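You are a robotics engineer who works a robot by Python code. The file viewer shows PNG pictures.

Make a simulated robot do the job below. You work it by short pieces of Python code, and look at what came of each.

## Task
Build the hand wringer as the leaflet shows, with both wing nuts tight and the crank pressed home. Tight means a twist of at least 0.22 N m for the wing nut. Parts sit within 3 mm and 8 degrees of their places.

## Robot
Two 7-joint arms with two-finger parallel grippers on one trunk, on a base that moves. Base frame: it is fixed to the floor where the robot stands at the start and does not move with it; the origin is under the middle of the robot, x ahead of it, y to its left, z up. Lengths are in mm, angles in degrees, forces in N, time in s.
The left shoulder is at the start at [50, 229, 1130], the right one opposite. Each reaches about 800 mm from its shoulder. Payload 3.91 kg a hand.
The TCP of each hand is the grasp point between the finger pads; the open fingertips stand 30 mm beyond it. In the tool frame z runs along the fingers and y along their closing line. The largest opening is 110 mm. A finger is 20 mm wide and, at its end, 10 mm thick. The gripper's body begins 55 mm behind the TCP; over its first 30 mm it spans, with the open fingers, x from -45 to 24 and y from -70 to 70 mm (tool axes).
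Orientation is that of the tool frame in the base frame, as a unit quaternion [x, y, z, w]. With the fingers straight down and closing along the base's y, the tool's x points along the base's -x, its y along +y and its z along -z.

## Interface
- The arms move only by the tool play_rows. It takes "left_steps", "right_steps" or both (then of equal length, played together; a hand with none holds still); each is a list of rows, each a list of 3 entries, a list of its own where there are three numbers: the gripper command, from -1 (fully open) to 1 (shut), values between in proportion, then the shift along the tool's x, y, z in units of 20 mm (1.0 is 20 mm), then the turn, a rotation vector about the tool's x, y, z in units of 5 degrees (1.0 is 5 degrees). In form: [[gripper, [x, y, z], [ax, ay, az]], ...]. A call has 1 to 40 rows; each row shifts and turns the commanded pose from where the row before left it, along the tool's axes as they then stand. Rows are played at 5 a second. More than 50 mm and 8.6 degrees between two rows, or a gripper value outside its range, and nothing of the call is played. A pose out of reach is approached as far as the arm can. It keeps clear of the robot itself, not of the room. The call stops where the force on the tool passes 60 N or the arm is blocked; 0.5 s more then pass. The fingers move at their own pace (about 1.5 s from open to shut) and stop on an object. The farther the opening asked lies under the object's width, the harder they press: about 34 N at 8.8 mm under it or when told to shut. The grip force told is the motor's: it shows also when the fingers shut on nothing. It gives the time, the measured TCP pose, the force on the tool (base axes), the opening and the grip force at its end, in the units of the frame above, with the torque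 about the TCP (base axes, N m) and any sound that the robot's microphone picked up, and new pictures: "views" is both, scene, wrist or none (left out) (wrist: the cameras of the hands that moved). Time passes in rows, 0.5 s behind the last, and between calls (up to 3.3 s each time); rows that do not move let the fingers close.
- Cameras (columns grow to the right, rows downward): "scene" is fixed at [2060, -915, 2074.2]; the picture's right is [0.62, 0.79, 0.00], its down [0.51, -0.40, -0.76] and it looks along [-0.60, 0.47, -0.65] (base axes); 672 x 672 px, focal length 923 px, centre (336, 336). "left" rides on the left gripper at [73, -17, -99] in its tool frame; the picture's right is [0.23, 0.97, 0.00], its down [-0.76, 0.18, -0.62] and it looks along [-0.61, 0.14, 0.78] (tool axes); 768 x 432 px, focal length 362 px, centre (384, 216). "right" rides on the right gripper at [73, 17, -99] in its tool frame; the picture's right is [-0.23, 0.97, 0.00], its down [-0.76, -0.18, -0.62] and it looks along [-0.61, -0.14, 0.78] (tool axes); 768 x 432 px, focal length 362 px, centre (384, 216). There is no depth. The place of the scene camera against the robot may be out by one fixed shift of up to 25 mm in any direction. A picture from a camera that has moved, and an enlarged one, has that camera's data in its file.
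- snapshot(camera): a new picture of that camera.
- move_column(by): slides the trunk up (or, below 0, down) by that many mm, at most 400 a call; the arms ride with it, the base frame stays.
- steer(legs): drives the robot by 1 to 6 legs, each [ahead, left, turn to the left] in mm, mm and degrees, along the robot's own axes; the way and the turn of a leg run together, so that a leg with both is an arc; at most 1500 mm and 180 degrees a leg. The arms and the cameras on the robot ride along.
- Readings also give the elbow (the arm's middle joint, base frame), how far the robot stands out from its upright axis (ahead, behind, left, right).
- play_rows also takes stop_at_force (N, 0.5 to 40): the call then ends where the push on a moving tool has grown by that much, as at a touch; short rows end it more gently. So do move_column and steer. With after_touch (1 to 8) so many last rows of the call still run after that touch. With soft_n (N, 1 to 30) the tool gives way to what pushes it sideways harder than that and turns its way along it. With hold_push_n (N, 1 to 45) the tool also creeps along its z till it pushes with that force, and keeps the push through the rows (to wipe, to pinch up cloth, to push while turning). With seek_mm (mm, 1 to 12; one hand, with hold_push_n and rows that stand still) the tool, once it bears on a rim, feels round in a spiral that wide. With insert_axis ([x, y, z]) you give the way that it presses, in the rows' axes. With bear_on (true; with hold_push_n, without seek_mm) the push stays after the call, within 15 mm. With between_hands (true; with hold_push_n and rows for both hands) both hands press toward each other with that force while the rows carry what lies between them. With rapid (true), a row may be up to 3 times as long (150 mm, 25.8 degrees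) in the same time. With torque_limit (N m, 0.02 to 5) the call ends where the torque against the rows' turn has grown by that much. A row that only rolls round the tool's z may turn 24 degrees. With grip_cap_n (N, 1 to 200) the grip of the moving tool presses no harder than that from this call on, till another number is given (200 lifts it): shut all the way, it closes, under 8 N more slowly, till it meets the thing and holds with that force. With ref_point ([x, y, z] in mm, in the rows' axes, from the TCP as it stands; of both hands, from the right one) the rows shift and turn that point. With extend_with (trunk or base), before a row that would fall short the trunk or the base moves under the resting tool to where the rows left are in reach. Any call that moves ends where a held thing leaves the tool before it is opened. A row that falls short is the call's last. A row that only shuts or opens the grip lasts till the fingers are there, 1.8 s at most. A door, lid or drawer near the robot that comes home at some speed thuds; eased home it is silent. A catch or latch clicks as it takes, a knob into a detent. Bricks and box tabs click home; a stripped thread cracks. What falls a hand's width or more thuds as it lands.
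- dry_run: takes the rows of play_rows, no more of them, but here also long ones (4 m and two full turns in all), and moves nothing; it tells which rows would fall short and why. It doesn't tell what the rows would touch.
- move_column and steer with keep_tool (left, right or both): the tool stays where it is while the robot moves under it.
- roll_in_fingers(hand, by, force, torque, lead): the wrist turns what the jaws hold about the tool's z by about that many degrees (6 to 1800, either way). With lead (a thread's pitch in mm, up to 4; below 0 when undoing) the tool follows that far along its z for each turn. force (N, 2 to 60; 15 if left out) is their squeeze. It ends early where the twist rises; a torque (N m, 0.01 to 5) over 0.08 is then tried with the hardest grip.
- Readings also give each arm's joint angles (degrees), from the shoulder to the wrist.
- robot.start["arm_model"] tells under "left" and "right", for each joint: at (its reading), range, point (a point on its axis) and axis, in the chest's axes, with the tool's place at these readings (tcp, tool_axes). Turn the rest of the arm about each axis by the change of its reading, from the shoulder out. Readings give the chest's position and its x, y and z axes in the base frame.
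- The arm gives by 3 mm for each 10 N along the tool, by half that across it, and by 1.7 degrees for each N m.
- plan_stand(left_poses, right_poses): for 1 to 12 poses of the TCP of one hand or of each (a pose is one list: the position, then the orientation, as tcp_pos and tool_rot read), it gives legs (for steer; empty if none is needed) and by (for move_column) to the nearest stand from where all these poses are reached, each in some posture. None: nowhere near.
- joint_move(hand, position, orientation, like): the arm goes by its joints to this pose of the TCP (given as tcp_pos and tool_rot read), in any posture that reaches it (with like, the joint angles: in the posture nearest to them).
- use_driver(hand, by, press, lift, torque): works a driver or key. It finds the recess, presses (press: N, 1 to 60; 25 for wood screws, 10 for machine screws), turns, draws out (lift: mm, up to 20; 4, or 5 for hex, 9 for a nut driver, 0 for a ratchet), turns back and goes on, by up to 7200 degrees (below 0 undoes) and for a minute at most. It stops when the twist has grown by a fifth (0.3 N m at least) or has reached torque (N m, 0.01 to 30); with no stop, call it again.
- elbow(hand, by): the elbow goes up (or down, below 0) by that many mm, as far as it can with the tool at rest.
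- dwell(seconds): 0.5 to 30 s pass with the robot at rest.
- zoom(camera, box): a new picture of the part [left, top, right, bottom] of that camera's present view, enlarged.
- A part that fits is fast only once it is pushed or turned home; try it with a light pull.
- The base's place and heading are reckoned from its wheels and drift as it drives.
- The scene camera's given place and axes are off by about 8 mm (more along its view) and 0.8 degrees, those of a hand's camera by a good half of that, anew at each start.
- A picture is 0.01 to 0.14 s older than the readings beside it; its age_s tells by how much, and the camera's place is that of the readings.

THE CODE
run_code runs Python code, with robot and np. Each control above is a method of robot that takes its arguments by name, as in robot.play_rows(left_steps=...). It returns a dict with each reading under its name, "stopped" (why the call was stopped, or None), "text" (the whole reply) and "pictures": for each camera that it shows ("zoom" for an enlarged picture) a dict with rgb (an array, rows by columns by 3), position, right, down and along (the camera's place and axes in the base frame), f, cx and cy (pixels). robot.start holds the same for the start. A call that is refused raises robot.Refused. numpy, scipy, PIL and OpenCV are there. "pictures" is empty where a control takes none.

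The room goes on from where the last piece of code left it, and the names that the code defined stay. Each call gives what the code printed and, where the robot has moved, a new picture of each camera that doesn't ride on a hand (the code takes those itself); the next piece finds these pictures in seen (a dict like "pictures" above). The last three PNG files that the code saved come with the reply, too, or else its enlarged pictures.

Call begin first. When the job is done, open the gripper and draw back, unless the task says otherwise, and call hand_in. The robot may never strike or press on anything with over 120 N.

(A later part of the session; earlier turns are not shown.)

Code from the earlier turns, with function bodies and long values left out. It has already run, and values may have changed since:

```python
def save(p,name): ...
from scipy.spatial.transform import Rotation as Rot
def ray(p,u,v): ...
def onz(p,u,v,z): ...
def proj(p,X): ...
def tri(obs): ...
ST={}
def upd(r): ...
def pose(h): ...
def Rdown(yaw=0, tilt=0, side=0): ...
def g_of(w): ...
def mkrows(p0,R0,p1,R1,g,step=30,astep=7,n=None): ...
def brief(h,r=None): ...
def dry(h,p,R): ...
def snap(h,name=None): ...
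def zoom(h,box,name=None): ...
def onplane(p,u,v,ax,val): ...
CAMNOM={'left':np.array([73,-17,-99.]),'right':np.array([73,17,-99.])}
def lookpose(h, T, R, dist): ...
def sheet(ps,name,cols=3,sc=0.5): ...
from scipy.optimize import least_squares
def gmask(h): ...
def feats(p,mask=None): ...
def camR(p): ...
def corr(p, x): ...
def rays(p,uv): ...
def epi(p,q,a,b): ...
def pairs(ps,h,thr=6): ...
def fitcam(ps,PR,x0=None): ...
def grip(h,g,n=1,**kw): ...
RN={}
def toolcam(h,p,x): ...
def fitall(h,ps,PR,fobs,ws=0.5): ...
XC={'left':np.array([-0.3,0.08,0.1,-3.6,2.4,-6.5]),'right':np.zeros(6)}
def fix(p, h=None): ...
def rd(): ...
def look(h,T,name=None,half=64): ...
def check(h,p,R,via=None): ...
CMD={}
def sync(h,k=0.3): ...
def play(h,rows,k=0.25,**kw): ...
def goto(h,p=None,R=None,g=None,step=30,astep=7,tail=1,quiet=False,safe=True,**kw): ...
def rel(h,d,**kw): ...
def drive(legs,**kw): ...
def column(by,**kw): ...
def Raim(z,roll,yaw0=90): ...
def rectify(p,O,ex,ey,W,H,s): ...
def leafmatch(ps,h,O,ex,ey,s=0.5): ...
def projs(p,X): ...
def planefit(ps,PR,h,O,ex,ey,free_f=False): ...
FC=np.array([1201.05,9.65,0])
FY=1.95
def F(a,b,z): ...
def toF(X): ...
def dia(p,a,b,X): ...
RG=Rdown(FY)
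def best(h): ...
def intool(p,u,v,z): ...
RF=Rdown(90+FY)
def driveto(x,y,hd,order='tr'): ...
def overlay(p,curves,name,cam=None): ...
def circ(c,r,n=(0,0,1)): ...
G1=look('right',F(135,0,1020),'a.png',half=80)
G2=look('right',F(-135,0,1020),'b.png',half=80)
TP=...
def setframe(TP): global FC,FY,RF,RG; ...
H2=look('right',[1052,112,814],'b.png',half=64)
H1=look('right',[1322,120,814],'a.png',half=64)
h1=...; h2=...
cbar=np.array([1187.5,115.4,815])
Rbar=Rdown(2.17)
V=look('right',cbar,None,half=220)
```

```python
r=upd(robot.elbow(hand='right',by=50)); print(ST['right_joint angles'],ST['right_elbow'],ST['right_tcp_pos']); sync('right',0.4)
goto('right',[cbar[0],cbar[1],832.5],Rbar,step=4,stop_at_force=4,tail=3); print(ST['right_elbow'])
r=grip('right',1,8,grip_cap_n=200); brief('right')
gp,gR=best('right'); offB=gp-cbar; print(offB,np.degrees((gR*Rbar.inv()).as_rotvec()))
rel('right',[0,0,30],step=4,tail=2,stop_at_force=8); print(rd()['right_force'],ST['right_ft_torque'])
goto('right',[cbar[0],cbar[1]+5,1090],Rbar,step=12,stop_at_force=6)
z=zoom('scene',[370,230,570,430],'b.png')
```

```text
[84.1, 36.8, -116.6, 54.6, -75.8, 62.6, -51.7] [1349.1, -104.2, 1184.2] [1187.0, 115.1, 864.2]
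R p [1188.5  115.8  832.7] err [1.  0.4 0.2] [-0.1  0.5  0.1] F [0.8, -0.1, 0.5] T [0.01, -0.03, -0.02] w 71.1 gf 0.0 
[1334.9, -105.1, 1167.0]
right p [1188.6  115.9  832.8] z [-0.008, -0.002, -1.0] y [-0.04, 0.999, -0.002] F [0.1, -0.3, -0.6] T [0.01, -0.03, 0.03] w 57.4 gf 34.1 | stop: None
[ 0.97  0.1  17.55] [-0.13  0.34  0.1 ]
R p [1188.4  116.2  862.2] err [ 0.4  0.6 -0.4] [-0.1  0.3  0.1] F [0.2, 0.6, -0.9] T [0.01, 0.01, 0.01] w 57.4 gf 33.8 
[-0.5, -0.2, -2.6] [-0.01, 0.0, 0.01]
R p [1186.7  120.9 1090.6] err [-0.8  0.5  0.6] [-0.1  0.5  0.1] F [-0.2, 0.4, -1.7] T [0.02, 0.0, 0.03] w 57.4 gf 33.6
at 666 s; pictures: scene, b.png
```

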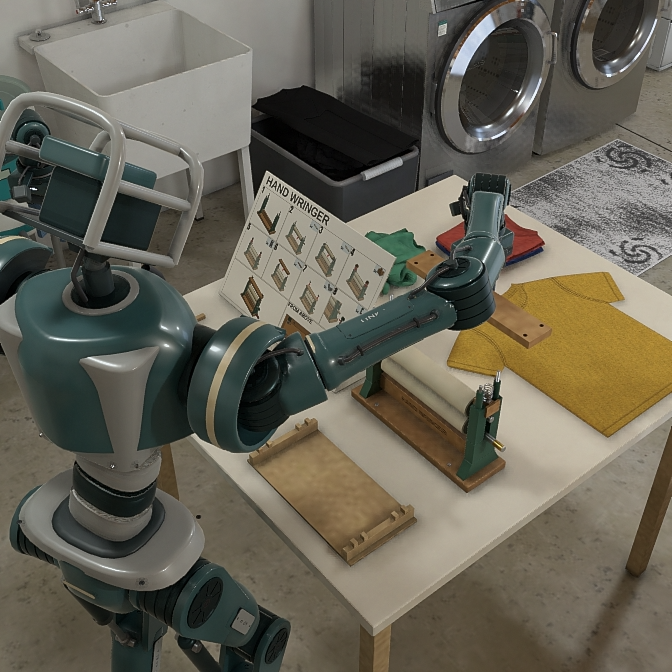

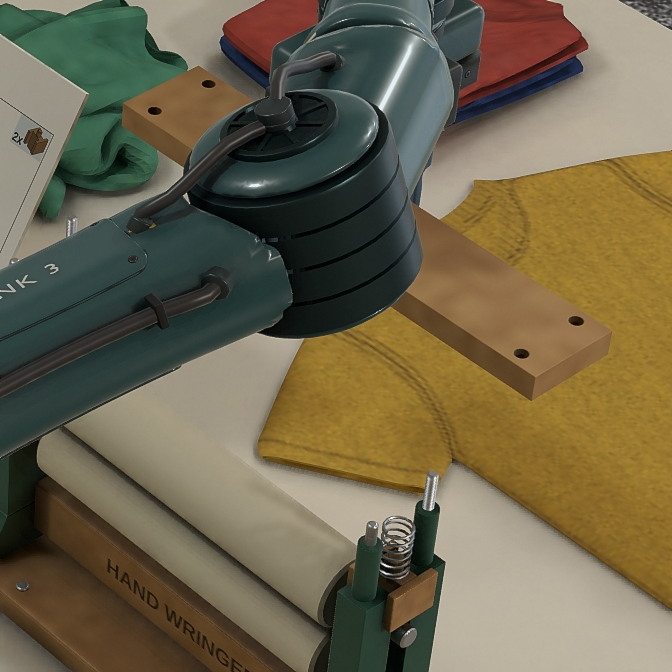

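```python
RB=Rot.from_euler('z',FY,degrees=True)*Rot.from_euler('y',0.3,degrees=True)*Rdown(0)
ob=np.array([offB[0],0,0])
goto('right',F(0,0,1095)+ob,RB,step=15)
goto('right',F(0,0,1077)+ob,RB,step=5,stop_at_force=3,tail=3)
print(ST['left_tcp_pos'])
goto('left',[900,-220,1150],Rdown(90),g=-1)
goto('left',[1020,-110,1130],Rdown(85,5),tail=3); rd(); rd()
V=look('left',F(-135,0,1040),'a.png',half=80)
z=zoom('scene',[440,330,540,430],'b.png')
```

```text
R p [1202.1   10.5 1096.2] err [-0.3 -0.1  1.2] [-0.2 -0.3  0.1] F [-0.4, -0.8, -2.3] T [-0.01, -0.01, 0.0] w 57.4 gf 34.1 
R p [1202.6    9.2 1077.7] err [ 0.2 -1.4  0.7] [-0.2 -0.3  0.1] F [-0.3, -0.8, -3.0] T [0.02, 0.0, 0.0] w 57.4 gf 33.4 
[610.1, -422.9, 1130.7]
L p [ 900.6 -220.2 1149.1] err [ 0.6 -0.2 -0.9] [-0.1  0.2  0.1] F [0.6, -0.8, 0.0] T [-0.01, 0.0, -0.02] w 109.3 gf 0.0 
L p [1020.  -109.6 1129.8] err [ 0.   0.4 -0.2] [-0.1 -0.1  0.1] F [0.1, 1.0, 0.3] T [0.0, -0.04, 0.0] w 109.3 gf 0.0
at 676 s; pictures: scene, a.png, b.png
```

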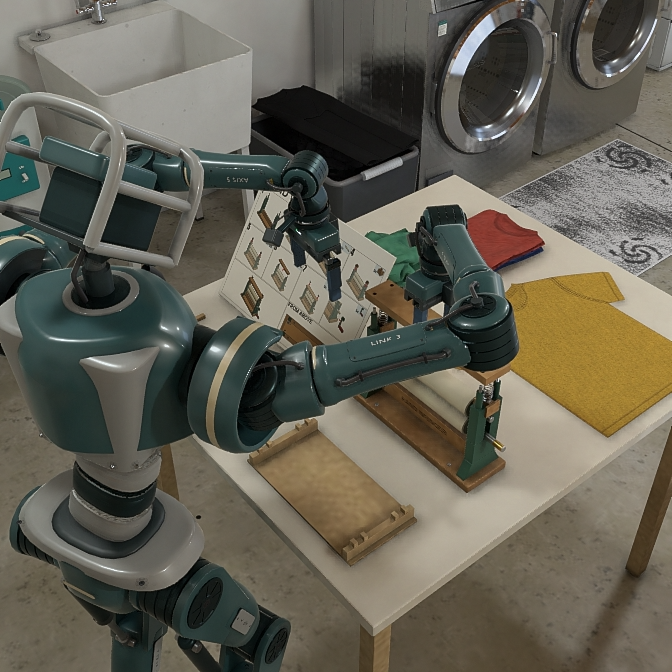

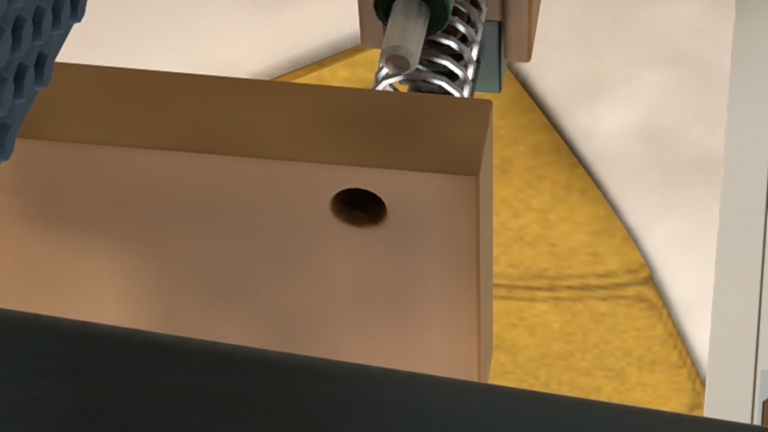

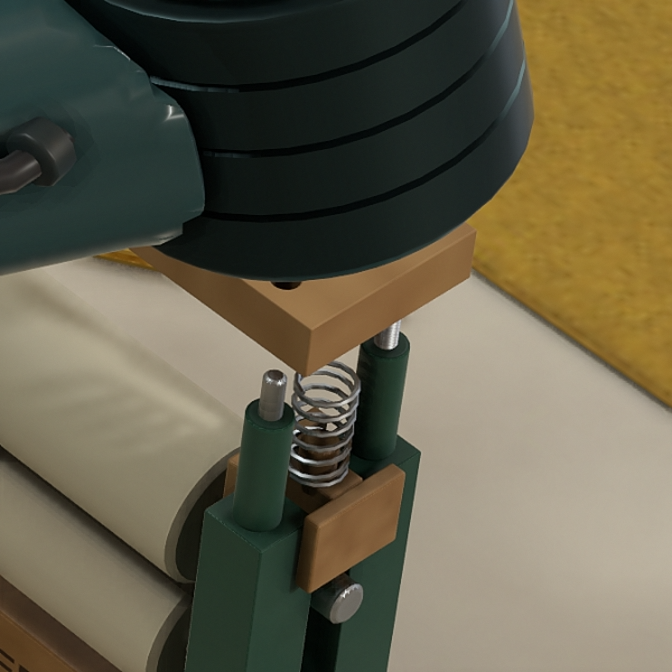

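```python
goto('left',[1020,-45,1150],Rdown(70,-10),tail=3); rd(); rd()
V2=look('left',F(-135,-5,1045),'a.png',half=80)
print(toF(onz(V,397,64,1028.2)),toF(onz(V,359,207,1060)))
```

```text
Traceback (most recent call last):
  File "code99", line 2, in <module>
    goto('left',[1020,-45,1150],Rdown(70,-10),tail=3); rd(); rd()
    ~~~~^^^^^^^^^^^^^^^^^^^^^^^^^^^^^^^^^^^^^^^^^^^^^
  File "code18", line 31, in goto
    if 'every row is in reach' not in t: raise RuntimeError('DRY: '+t)
                                         ^^^^^^^^^^^^^^^^^^^^^^^^^^^^^
RuntimeError: DRY: left hand would fall short: row 3 (row 3: joint 2 at its end (1 is at the shoulder); short by 10.0 mm and 3.0 degrees; no clear posture reaches the last pose from here; it does with the base 100.0 mm ahead and 0.0 to the left; it does with the tool turned by [14.0, -5.0, 0.0] degrees about the base axes; with extend_with the robot looks for a place from which the rows are in reach)
at 676 s; pictures: scene
```

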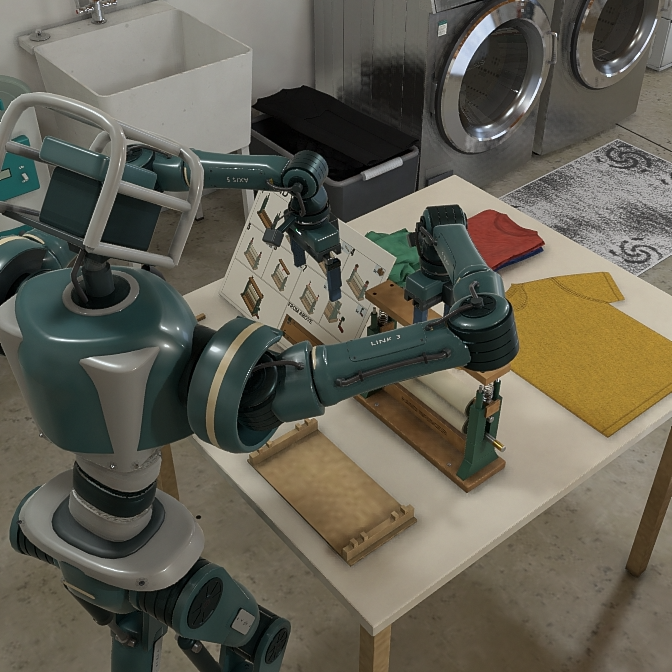

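```python
print(toF(onz(V,397,64,1028.2)),toF(onz(V,359,207,1060)))
goto('left',[960,-120,1100],Rdown(60,20))
goto('left',[960,-100,1065],Rdown(45,35),tail=3); rd(); rd()
V2=look('left',F(-135,0,1042),'a.png',half=72)
```

```text
[-135.59  -21.67 1028.2 ] [-135.59  -22.92 1060.  ]
L p [ 959.9 -119.7 1100.5] err [-0.1  0.3  0.5] [-0.  -0.1 -0.1] F [0.6, 0.0, 0.0] T [0.02, 0.01, -0.03] w 109.3 gf 0.0 
L p [ 959.8 -100.7 1066.5] err [-0.2 -0.7  1.5] [-0.1  0.4  0.4] F [0.2, 0.0, -0.1] T [0.0, -0.02, -0.02] w 109.3 gf 0.1
at 680 s; pictures: scene, a.png
```

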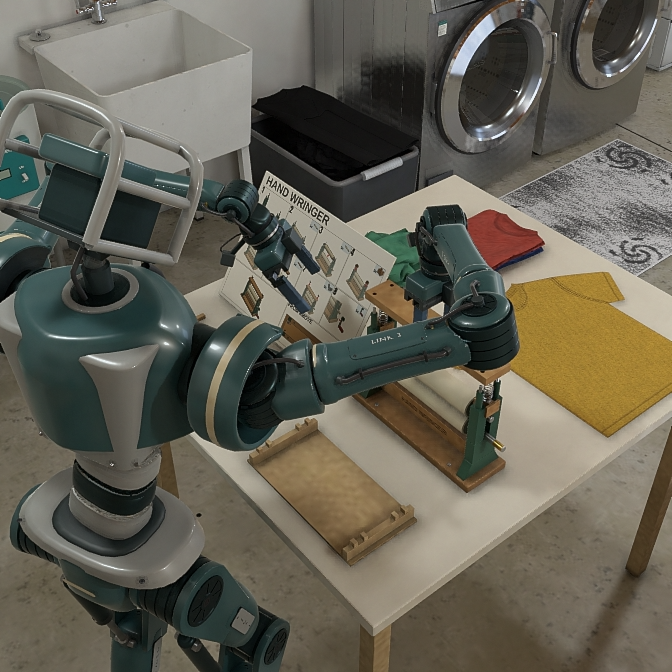

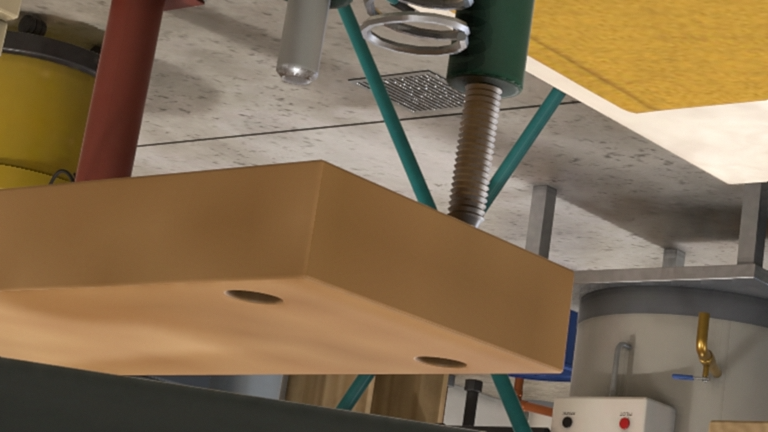

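```python
pin,e1=tri([(V,397,64),(V2,296,79)]); hole,e2=tri([(V,359,207),(V2,255,297)]); cb_,e3=tri([(V,492,100),(V2,324,160)]); ct_,e4=tri([(V,479,176),(V2,304,276)])
print(toF(pin),toF(hole),toF(cb_),toF(ct_),e1,e2,e3,e4); print('offset left',toF(hole)-toF(pin))
# right end, from the scene picture: bar corners relative to the pin tip
d=np.array([274.5,376])-proj(z,TP['pinR'])
zz=dict(z); zz['cx']+=d[0]; zz['cy']+=d[1]
for n,(u,v),(a,b,zc) in [('front top',(311,331),(152,-29,0)),('front bot',(306,377),(152,-29,0)),('back top',(476,232),(152,29,0))]:
    print(n,toF(onplane(zz,u,v,0,F(a+(toF(hole)-toF(pin))[0],b,0)[0])))
```

```text
[-135.65  -22.6  1028.91] [-135.61  -23.33 1060.25] [-152.1   -31.41 1044.52] [-152.24  -31.58 1060.04] [[-0.6, -1.4], [1.2, 1.2]] [[-0.3, -0.7], [0.6, 0.6]] [[-0.5, -1.1], [1.0, 1.0]] [[-0.8, -1.8], [1.5, 1.5]]
offset left [ 0.04 -0.73 31.35]
front top [ 151.97  -31.07 1061.24]
front bot [ 152.    -30.24 1045.59]
back top [ 152.05   29.57 1058.77]
at 680 s; pictures: none, as the robot has not moved
```

```python
rel('right',[0,0.7,-2],quiet=True)
rel('right',[0,0,-32],step=1,stop_at_force=4)
print(best('right')[0],ST['right_force'],ST['right_ft_torque'])
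V2=look('left',F(-135,0,1025),'a.png',half=72)
z=zoom('scene',[440,340,540,440],'b.png')
```

```text
R p [1200.6   10.7 1048.7] err [-1.8 -0.4  5.5] [-0.2 -0.1  0. ] F [0.8, 0.9, 0.9] T [-0.06, 0.15, 0.03] w 57.4 gf 33.1 STOP: stopped in row 30 (right hand): the force on the tool changed by as much as was asked; the
[1201.17   10.74 1048.21] [-0.5, -0.7, 1.0] [-0.03, 0.04, 0.01]
at 688 s; pictures: scene, a.png, b.png
```

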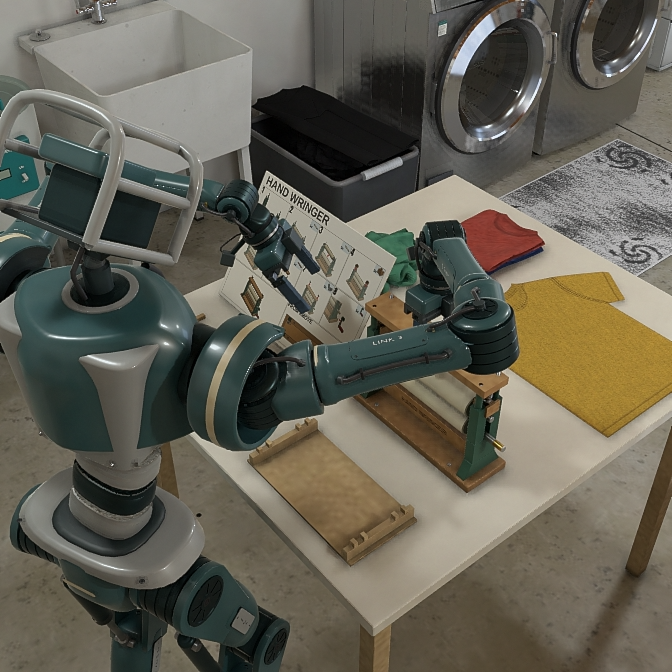

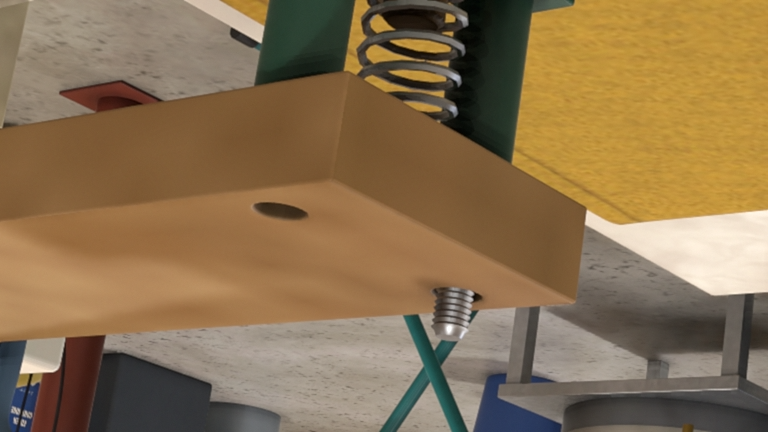

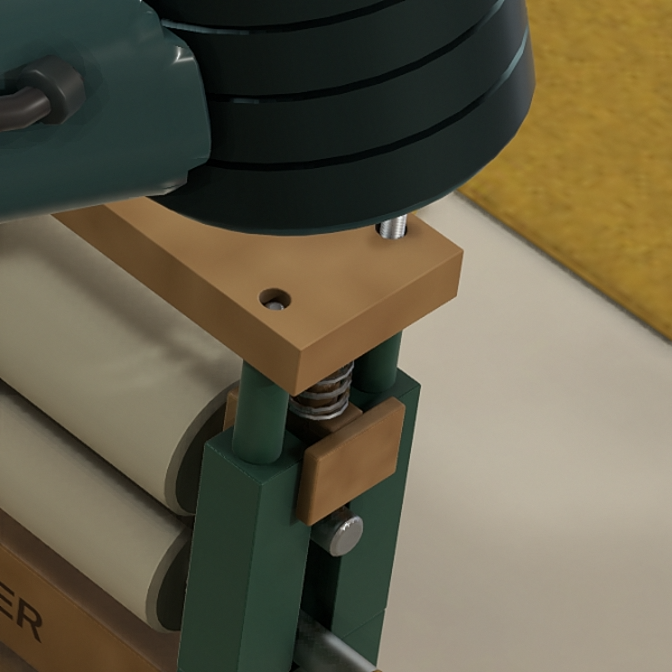

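```python
grip('right',g_of(64),3); grip('right',g_of(76),3)
rel('right',[0,0,25],step=5,stop_at_force=4)
rel('right',[0,0,50],step=15)
goto('left',[900,-200,1130],Rdown(90))
goto('right',[1335,20,1100],RG,tail=3); rd(); rd()
N1=look('right',TP['studR'],'a.png',half=48)
goto('right',[1335,10,1100],RF,tail=3); rd(); rd()
N2=look('right',TP['studR'],'b.png',half=48)
```

```text
R p [1202.    10.7 1073.3] err [ 1.4  0.  -0.4] [ 0.1  0.  -0. ] F [0.1, 0.6, -0.3] T [-0.01, 0.0, 0.0] w 76.2 gf 0.1 
R p [1201.3   10.5 1123.9] err [ 0.4 -0.2  0.3] [ 0.1  0.1 -0. ] F [-0.4, 0.5, -0.2] T [0.01, 0.0, 0.0] w 76.2 gf 0.0 
L p [ 899.4 -200.5 1130.7] err [-0.6 -0.5  0.7] [0.1 0.2 0.4] F [-0.1, 0.1, -0.1] T [-0.03, 0.02, 0.0] w 109.3 gf 0.1 
R p [1336.3   19.1 1099.9] err [ 1.3 -0.9 -0.1] [ 0.5  0.1 -0.4] F [0.0, 0.2, -0.2] T [0.0, 0.02, -0.03] w 76.2 gf 0.1 
R p [1335.2   10.7 1098.5] err [ 0.2  0.7 -1.5] [ 0.2 -0.2 -0.1] F [-0.2, -0.1, 0.0] T [0.01, 0.0, 0.01] w 76.2 gf 0.1
at 702 s; pictures: scene, a.png, b.png
```

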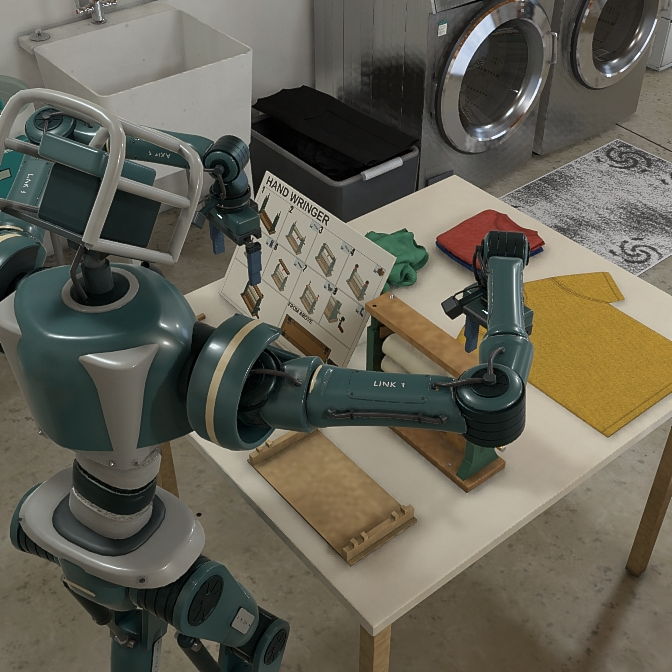

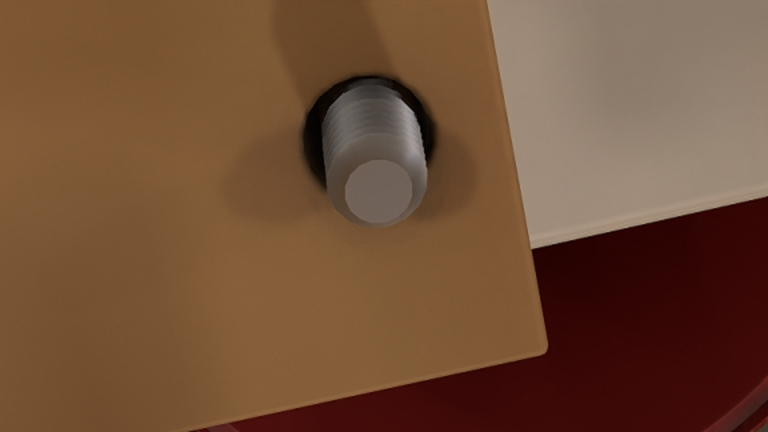

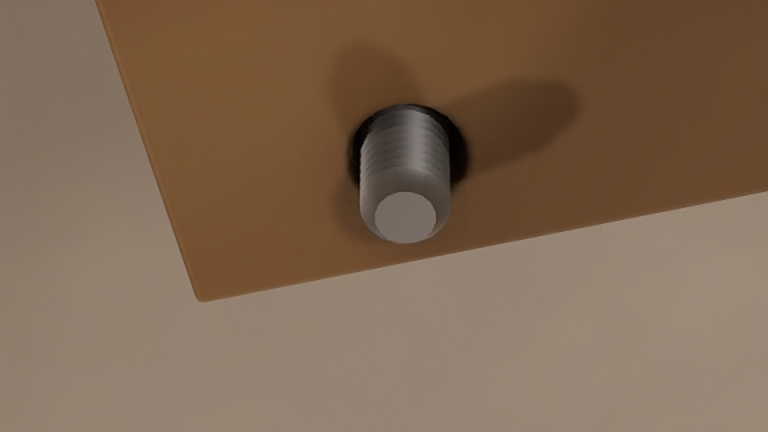

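```python
sR,e=tri([(N1,378.5,191.5),(N2,405.5,218)]); print(sR,e)
hR,e=tri([(N1,370,139),(N2,408,156)]); print(hR,e)
goto('left',[620,-400,1130],Rdown(120))
goto('right',[1150,-150,1130],Rdown(45),g=g_of(40))
r=check('right',[777,-291,833],Rdown(2),via=[([900,-250,1020],Rdown(2)),([777,-291,900],Rdown(2))]); print(r['text'])
```

```text
[1334.71   35.86 1038.55] [[1.6, 2.4], [1.9, -1.8]]
[1334.55   35.77 1031.3 ] [[1.0, 1.4], [1.1, -1.0]]
L p [ 620.6 -401.6 1132.4] err [ 0.6 -1.6  2.4] [0.  0.3 0.2] F [-0.4, -1.0, -0.1] T [0.0, 0.0, -0.01] w 109.3 gf 0.1 
R p [1151.9 -151.4 1130.3] err [ 1.9 -1.4  0.3] [-0.1  0.2 -0.3] F [-1.1, 0.6, -0.2] T [0.01, 0.0, -0.01] w 40.3 gf 0.0 
right hand would fall short: row 13 (row 13: the arm would meet the robot's body; short by 22.0 mm and 0.0 degrees; the last pose is in reach with the trunk moved by -50.0 mm; with extend_with the robot looks for a place from which the rows are in reach)
at 707 s; pictures: scene
```

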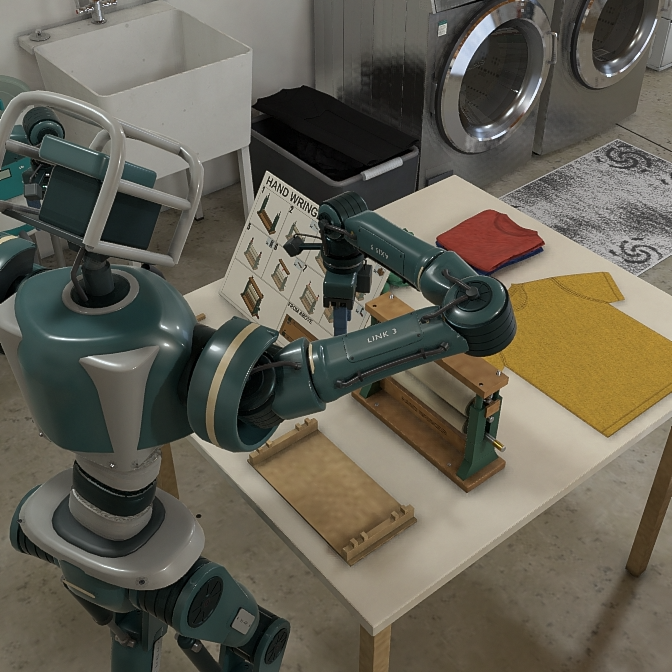

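```python
goto('right',[1200,-200,1130],Rdown(45))
driveto(920,-560,115)
rd(); print(ST['right_tcp_pos'],ST['left_tcp_pos'])
goto('right',[800,-270,1000],Rdown(2)); print(ST['right_joint angles'],ST['right_elbow'])
goto('right',[765,-291,880],Rdown(2),step=20,tail=3); rd(); rd(); print(ST['right_joint angles'],ST['right_elbow'])
V1=look('right',[777,-291,812],'a.png',half=64)
```

```text
R p [1200.5 -200.2 1129.3] err [ 0.5 -0.2 -0.7] [-0.   0.4 -0.3] F [0.2, 0.7, 0.6] T [0.01, -0.03, 0.0] w 40.3 gf 0.0 
drive None [919.8, -558.6, 115.2] [920.1, -560.1, 1221.8] [391.0, 295.0, 597.0, 565.0]
[1003.5, -208.9, 1130.1] [427.2, -410.4, 1131.7]
R p [ 801.2 -271.4  998.8] err [ 1.2 -1.4 -1.2] [ 0.1  0.1 -0.1] F [0.3, 0.0, -0.1] T [0.02, -0.02, -0.03] w 40.3 gf 0.1 
[108.2, 14.6, -113.0, 120.2, -83.1, 65.8, 33.8] [1034.5, -127.6, 1308.6]
R p [ 765.9 -290.6  879.9] err [ 0.9  0.4 -0.1] [ 0.1  0.1 -0.1] F [0.9, 0.3, -0.9] T [-0.03, 0.01, 0.0] w 40.3 gf 0.1 
[93.9, 2.0, -122.7, 107.7, -96.8, 57.8, 39.7] [965.6, -137.8, 1235.6]
at 717 s; pictures: scene, a.png
```

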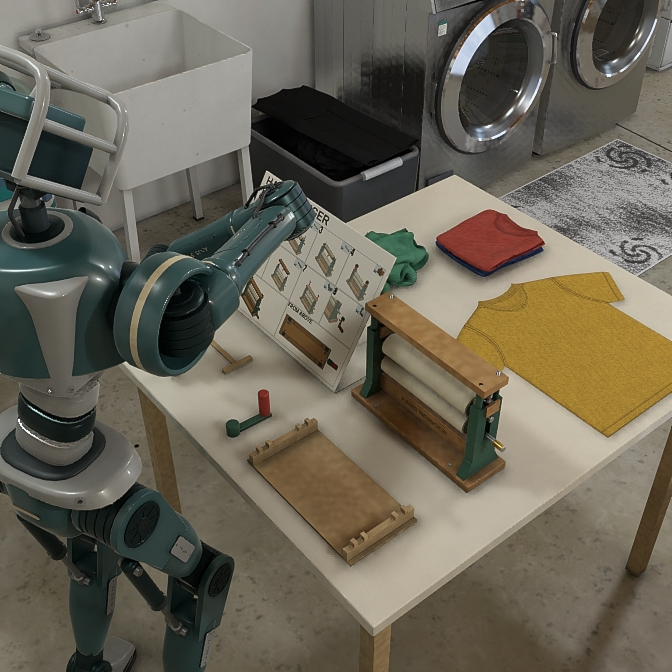

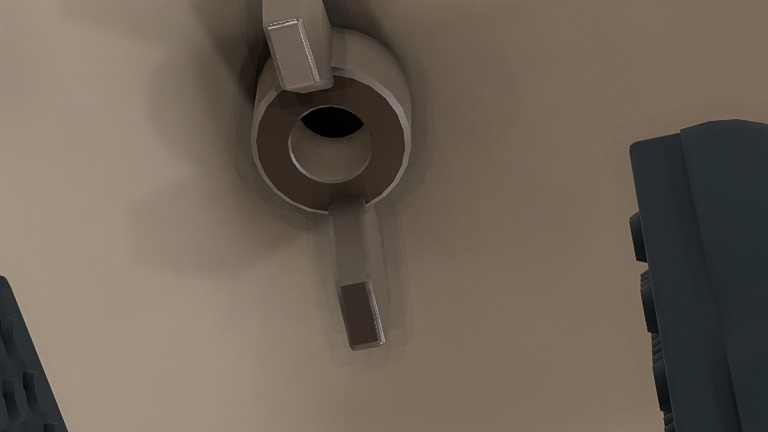

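```python
c=onz(V1,330,144,810.5); a=onz(V1,282,22,819); b=onz(V1,368,348,819); wy=np.degrees(np.arctan2(*(b-a)[[1,0]])); print(c,wy)
goto('right',[c[0],c[1],870],Rdown(wy+120),tail=3); rd(); rd()
V2=look('right',c,'a.png',half=64)
goto('right',[c[0],c[1],868],Rdown(wy),g=g_of(30),tail=3); rd(); rd()
V3=look('right',c,'b.png',half=64)
```

```text
[ 770.46 -294.48  810.5 ] 0.995501648637407
R p [ 771.8 -294.6  869.5] err [ 1.3 -0.1 -0.5] [0.  0.3 0.2] F [1.0, 0.2, 0.0] T [-0.02, -0.02, 0.0] w 40.3 gf 0.1 
R p [ 770.2 -293.6  867.3] err [-0.3  0.9 -0.7] [-0.1 -0.1 -0.4] F [0.4, -0.2, 0.2] T [0.01, -0.02, -0.03] w 30.4 gf 0.1
at 728 s; pictures: scene, a.png, b.png
```

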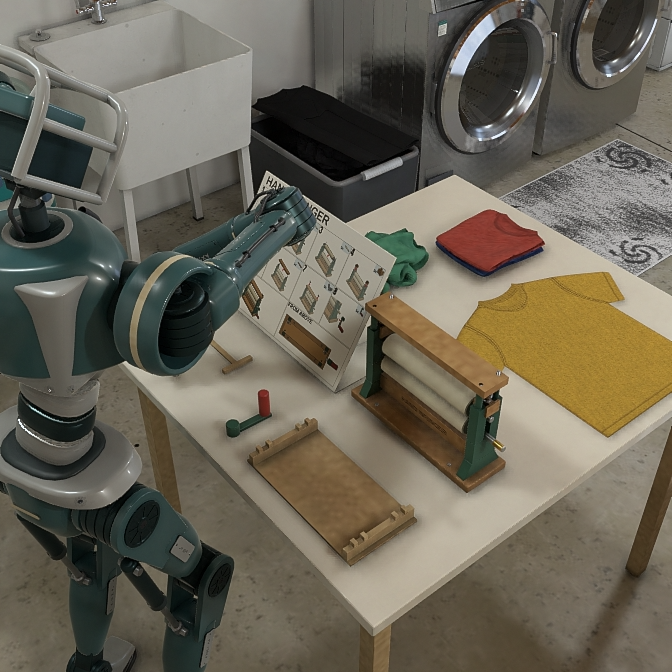

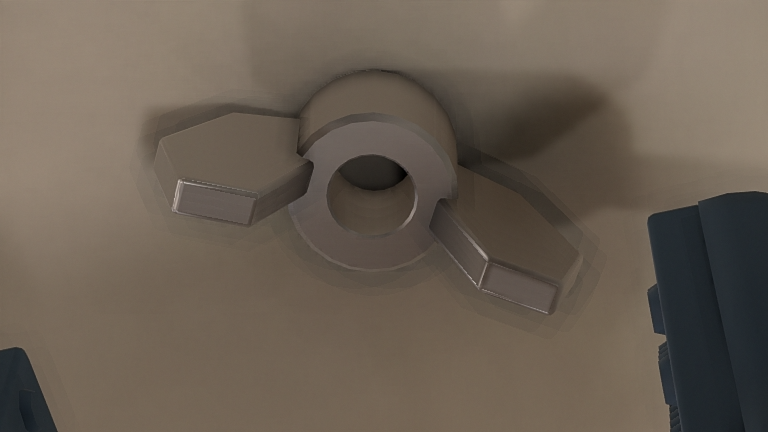

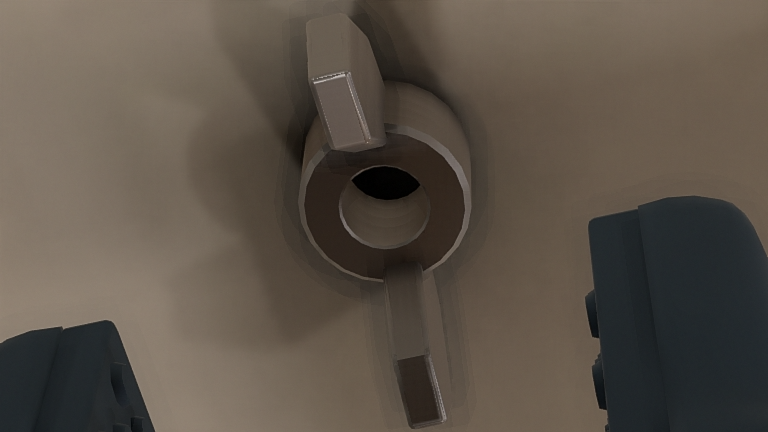

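```python
c,e=tri([(V1,330,144),(V2,372,195),(V3,384.5,207)]); print(c,e)
print('hole dia',dia(V3,(339,207),(430,207),c),'hub',dia(V3,(298,207),(472,205),c))
for zb in (799.5,800.5,801.5): print(zb,onz(V3,386,199,zb)-c,onz(V2,375,190,zb)-c,'outer',np.linalg.norm((onz(V2,378,70,zb)-c)[:2]))
print('wing top',tri([(V3,329,76),(V2,551,301)]),tri([(V3,329,76),(V2,177,195)]))
Rn=Rdown(wy)
goto('right',[c[0],c[1],833],Rn,step=5,stop_at_force=4,tail=3); zt=best('right')[0][2]
V=look('right',c,'a.png',half=64); print(zt)
tc=toolcam('right',V,XC['right'])
overlay(V,[(circ([0,0,zt-c[2]],3.4),'red')],'a.png',tc)
```

```text
[ 771.52 -294.78  807.54] [[0.3, -3.7], [2.9, -1.7], [2.5, 5.9]]
hole dia 7.177854538852381 hub 13.718048944422984
799.5 [ 2.59 -0.92 -8.04] [-0.91  3.44 -8.04] outer 6.798455701691288
800.5 [ 2.12 -0.78 -7.04] [-0.79  2.98 -7.04] outer 7.213917912175899
801.5 [ 1.65 -0.64 -6.04] [-0.67  2.52 -6.04] outer 7.62939482934983
wing top (array([ 756.6 , -294.79,  816.1 ]), [[6.5, 4.6], [6.4, -3.4]]) (array([ 775.91, -291.99,  795.21]), [[106.0, 110.8], [140.7, -52.6]])
R p [ 772.2 -294.1  832.9] err [ 0.7  0.7 -0.1] [-0.1 -0.  -0.2] F [-0.2, 0.5, 0.2] T [-0.03, -0.02, -0.01] w 30.4 gf 0.1 
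832.5777404836585
at 730 s; pictures: scene, a.png
```

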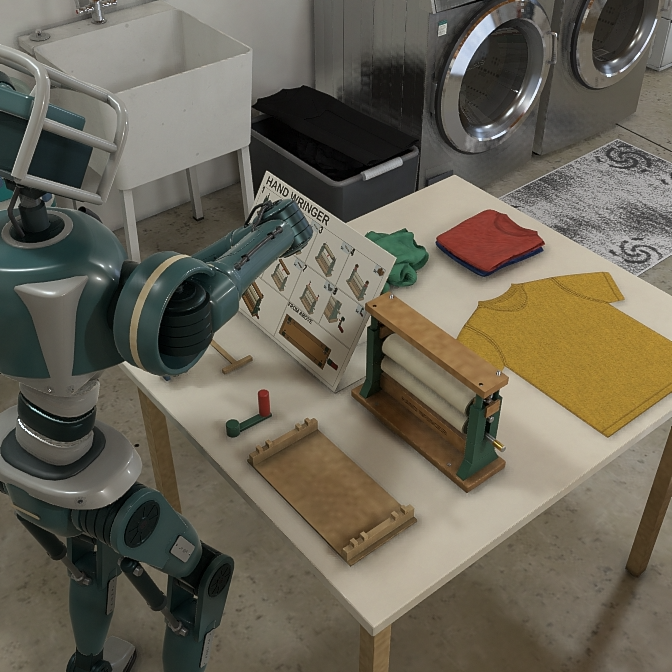

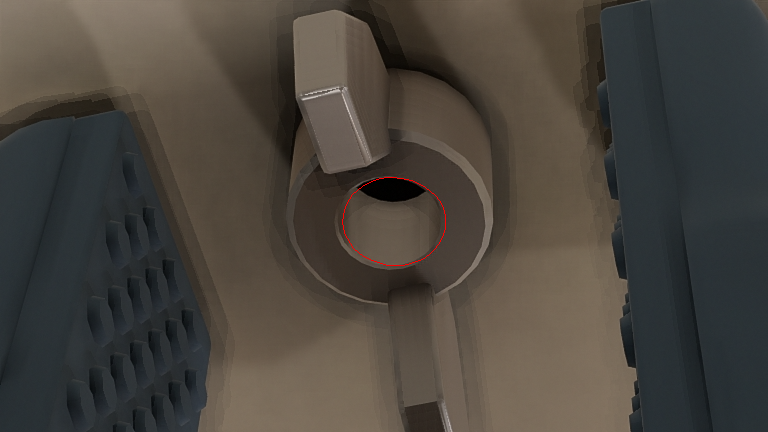

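```python
rel('right',[0,0,-1],tail=2)
r=grip('right',1,8,grip_cap_n=25); brief('right')
gp,gR=best('right'); print(gp)
rel('right',[0,0,50],step=8,tail=2); rd()
Vh=look('right',CMD['right'][0]-[0,0,24],None,half=64)
overlay(Vh,[(circ([0,0,gp[2]-807.7],3.4),'red')],'a.png',toolcam('right',Vh,XC['right']))
goto('right',[800,-260,1000],Rn)
goto('right',[1000,-170,1130],Rdown(45))
goto('right',[1300,10,1110],Rdown(90))
goto('right',[1328,30,1090],Rdown(90),step=10,tail=3); rd(); rd(); print(ST['right_joint angles'],ST['right_elbow'])
N1=look('right',[1330,32,1040],'b.png',half=80)
```

```text
R p [ 772.1 -294.6  832. ] err [0.4 0.  0. ] [-0.1 -0.  -0.1] F [0.0, 0.2, 0.4] T [0.03, 0.02, -0.03] w 30.4 gf 0.0 
right p [ 772.1 -294.8  832. ] z [0.0, -0.002, -1.0] y [-0.014, 1.0, -0.002] F [0.0, 0.1, -1.4] T [-0.03, 0.02, 0.0] w 11.9 gf 20.5 | stop: None
[ 772.16 -294.74  831.42]
R p [ 772.3 -294.4  880.9] err [ 0.4  0.3 -1.1] [-0.  -0.  -0.1] F [-0.3, 0.1, 0.1] T [0.0, -0.01, 0.01] w 11.9 gf 20.6 
R p [ 801.3 -261.2 1000.6] err [ 1.3 -1.2  0.6] [-0.2  0.1  0.3] F [-0.4, 0.0, -0.1] T [0.0, -0.01, 0.0] w 11.9 gf 20.2 
R p [ 999.  -169.8 1130. ] err [-1.   0.2  0. ] [ 0.1 -0.2  0. ] F [0.1, -0.3, 0.3] T [-0.04, -0.03, 0.01] w 11.9 gf 20.9 
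R p [1300.     9.  1109.7] err [ 0.  -1.  -0.3] [ 0.1 -0.2  0. ] F [0.2, 0.1, 0.4] T [0.0, -0.03, 0.01] w 11.9 gf 20.2 
R p [1328.9   30.3 1091.7] err [0.9 0.3 1.7] [-0.  -0.2  0. ] F [0.1, -0.1, 0.6] T [0.01, 0.01, 0.0] w 11.9 gf 20.5 
[111.6, 88.7, -100.4, 76.7, -92.2, 100.9, -167.0] [1375.5, -261.3, 1226.0]
at 746 s; pictures: scene, a.png, b.png
```

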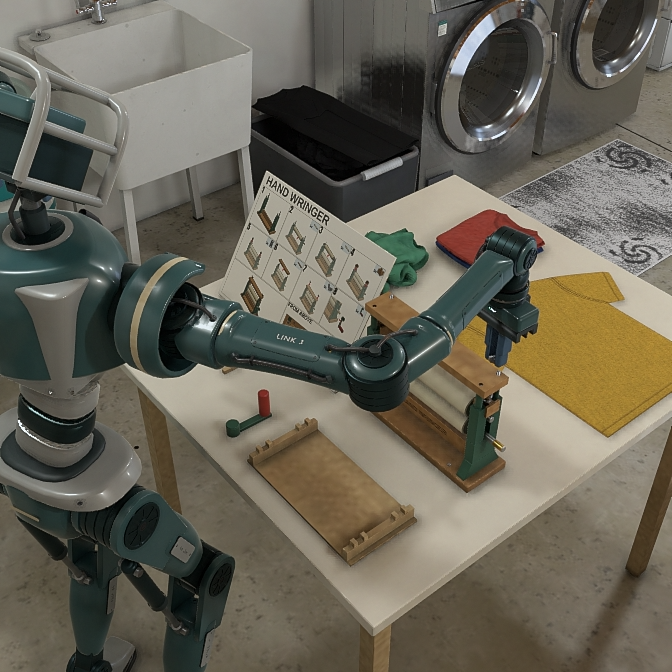

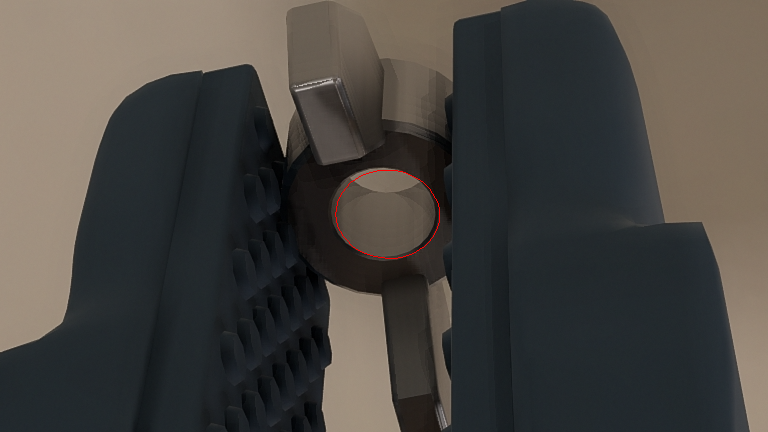

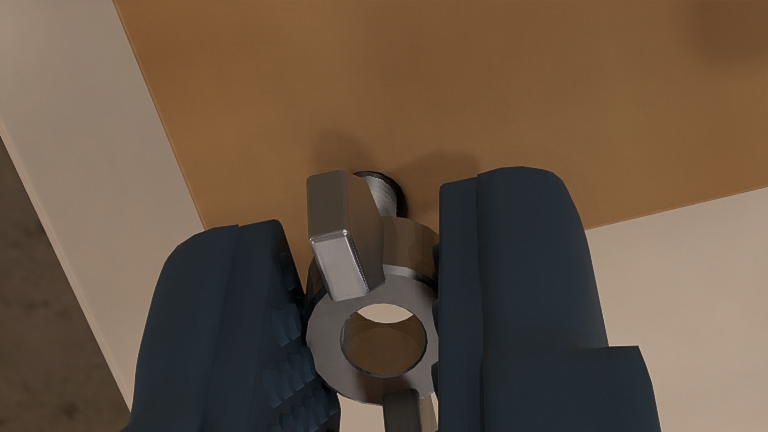

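```python
c=onz(N1,378,200,1031); print(c)
goto('right',[c[0],c[1]+14,1080],Rdown(88),step=8,tail=3); rd(); rd()
N1=look('right',[c[0],c[1],1042],'a.png',half=64)
goto('right',[c[0],c[1]-14,1080],Rdown(-85),step=8,tail=3); rd(); rd(); print(ST['right_joint angles'],ST['right_elbow'])
N2=look('right',[c[0],c[1],1042],'b.png',half=64)
```

```text
[1331.46   35.04 1031.  ]
R p [1330.7   48.6 1078.5] err [-0.8 -0.4 -1.5] [-0.2 -0.2  0.2] F [1.0, -0.4, -0.3] T [-0.01, -0.01, 0.01] w 11.9 gf 20.5 
R p [1330.6   21.3 1080.2] err [-0.9  0.3  0.2] [-0.2 -0.2 -0.1] F [0.1, 0.2, 0.5] T [-0.03, -0.02, 0.0] w 11.9 gf 20.1 
[99.8, 90.7, -90.1, 78.9, -92.0, 99.7, 8.2] [1378.0, -270.0, 1222.5]
at 755 s; pictures: scene, a.png, b.png
```

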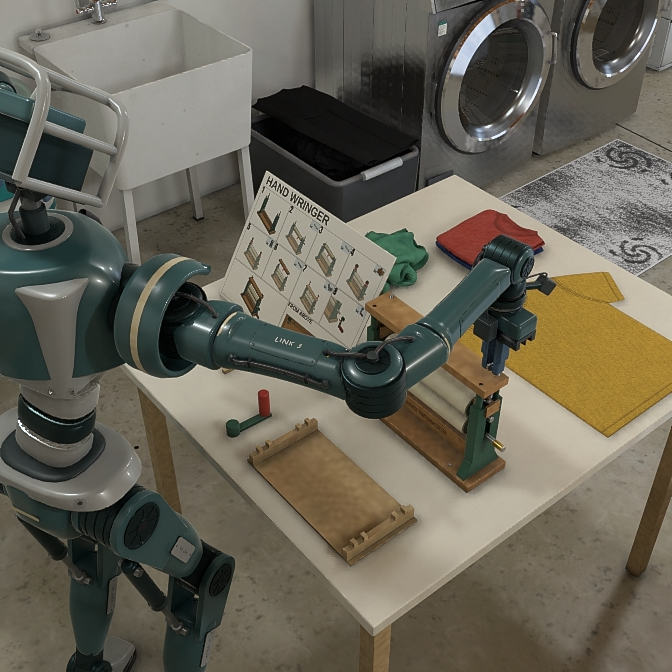

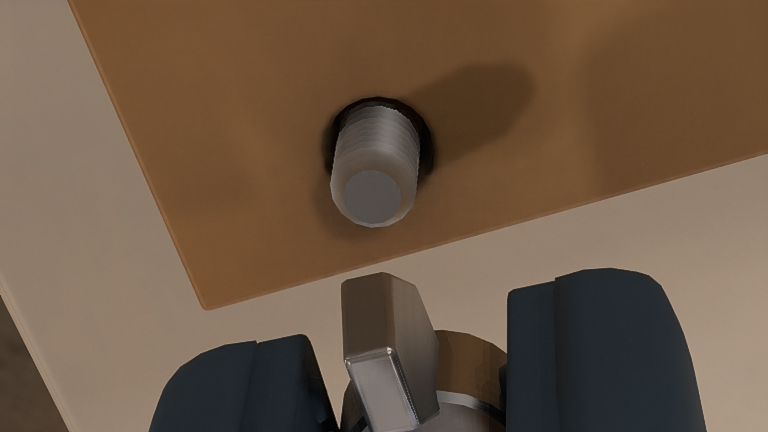

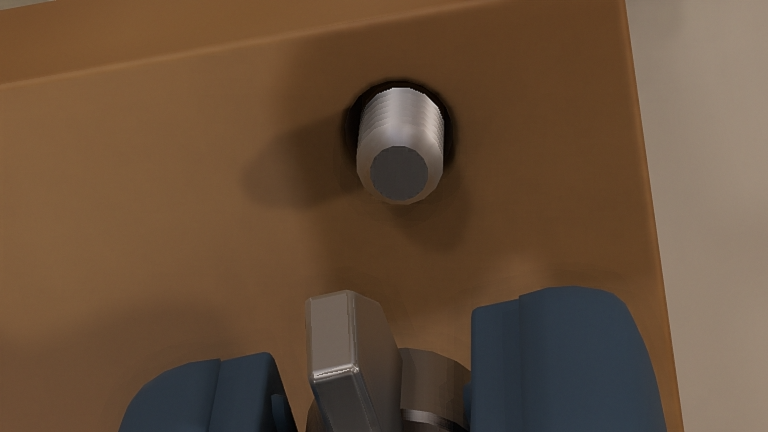

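```python
sR,e=tri([(N1,373,196.5),(N2,399,173)]); print(sR,e); hR,e=tri([(N1,379,149),(N2,399,131)]); print(hR,e)
goto('right',[sR[0],sR[1],1082],Rdown(0),step=8)
goto('right',[sR[0],sR[1],1080],Rdown(86),step=8)
goto('right',[sR[0],sR[1],1073.5],Rdown(86),step=2,stop_at_force=2.5,tail=3); p,_=best('right'); print(p,ST['right_joint angles'])
V=look('right',sR,None,half=56)
overlay(V,[(circ([0,0,p[2]-hR[2]],4),'red'),(circ([0,0,p[2]-sR[2]],2),'yellow')],'a.png',toolcam('right',V,XC['right']))
z=zoom('scene',[475,345,525,395],'b.png')
```

```text
[1332.53   35.58 1036.98] [[1.8, 0.1], [1.8, 0.3]]
[1332.38   35.43 1029.54] [[2.6, 0.1], [2.6, 0.5]]
R p [1332.2   37.5 1082.2] err [-0.3  1.9  0.2] [-0.1  0.   0. ] F [-0.4, 0.1, 0.0] T [-0.03, 0.0, -0.02] w 11.9 gf 19.9 
R p [1332.5   35.6 1080. ] err [-0.  0.  0.] [-0.2  0.   0.3] F [-0.1, 0.6, 0.0] T [-0.05, -0.01, -0.02] w 11.9 gf 20.2 
R p [1332.    36.2 1073.7] err [-0.5  0.6  0.2] [ 0.1 -0.1 -0.1] F [-0.1, 0.3, 1.2] T [-0.01, -0.01, -0.04] w 11.9 gf 20.0 
[1332.13   35.95 1073.64] [89.9, 88.2, -81.4, 74.9, -92.2, 98.3, -164.3]
at 763 s; pictures: scene, a.png, b.png
```

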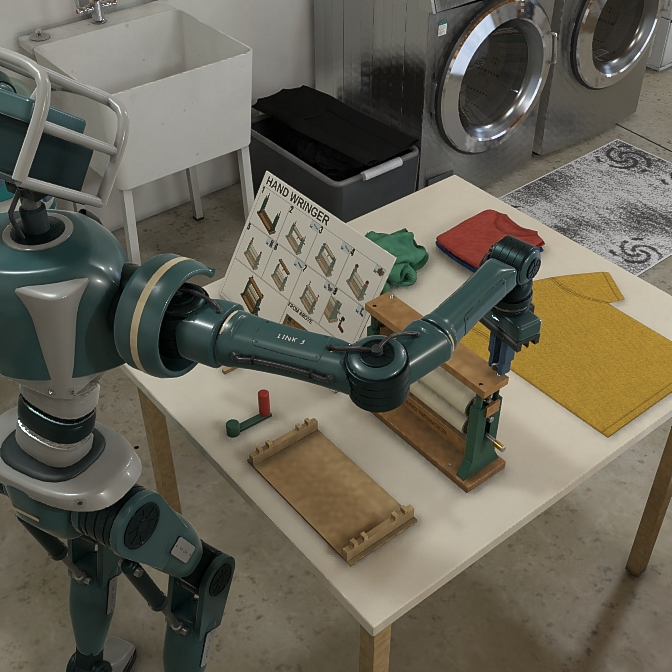

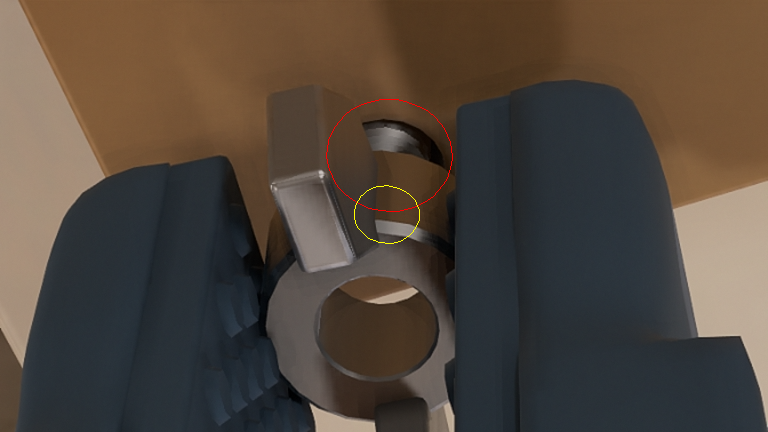

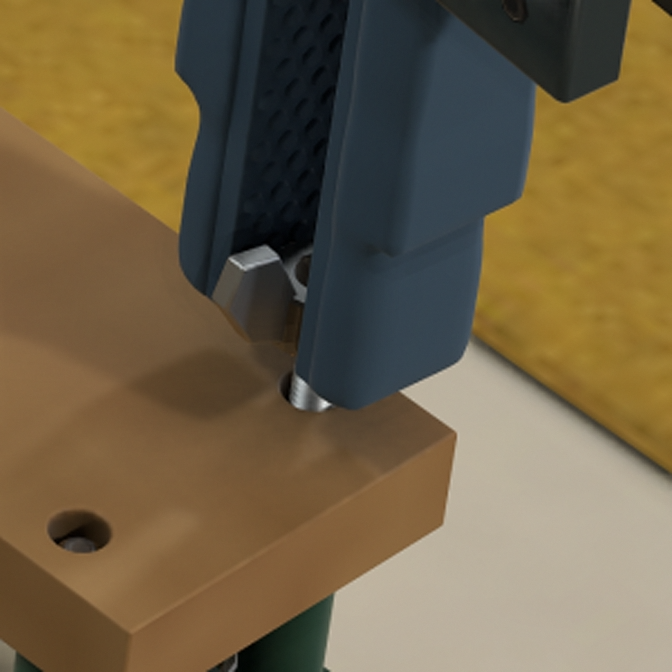

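```python
def fitcirc(P,r):
    s=least_squares(lambda c:np.linalg.norm(P[:,:2]-c,axis=1)-r,P[:,:2].mean(0)+[0,2]); return s.x,np.abs(s.fun).max()
pts=[(363,122),(380,120),(400,123),(420,133),(435,147),(442,162)]
for zb in (1029.5,1031):
    print(zb,fitcirc(np.array([onz(V,u,v,zb) for u,v in pts]),4),onz(N1,379,149,zb),onz(N2,399,131,zb))
for Q in (N1,N2,V): print(Q['tp'],Q['raw']['position']-Q['tR'].apply(CAMNOM['right']),np.degrees((Q['tR'].inv()*camR(Q['raw'])*RN['right'].inv()).as_rotvec()))
print(ST['chest position'],ST['chest axes'],ST['robot x, y, heading'])
overlay(V,[(circ(hR,4),'red')],'a.png'); overlay(N1,[(circ(hR,4),'red')],'b.png')
```

```text
1029.5 (array([1333.14,   36.93]), np.float64(0.0301535442122165)) [1332.56   35.39 1029.5 ] [1332.2    35.48 1029.5 ]
1031 (array([1332.88,   36.19]), np.float64(0.02494539180908273)) [1332.3    34.78 1031.  ] [1332.34   36.1  1031.  ]
[1330.7   48.6 1078.6] [1330.92   48.27 1079.28] [-0.07  0.07 -0.03]
[1330.5   21.4 1080.2] [1331.07   21.52 1079.99] [ 0.09 -0.02 -0.05]
[1332.    36.2 1073.8] [1332.18   35.88 1073.67] [ 0.03  0.09 -0.07]
[919.8, -559.0, 1218.9] [[-0.4254, 0.905, 0.0], [-0.905, -0.4254, 0.0], [0.0, 0.0, 1.0]] [919.4, -558.6, 115.2]
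at 763 s; pictures: a.png, b.png
```

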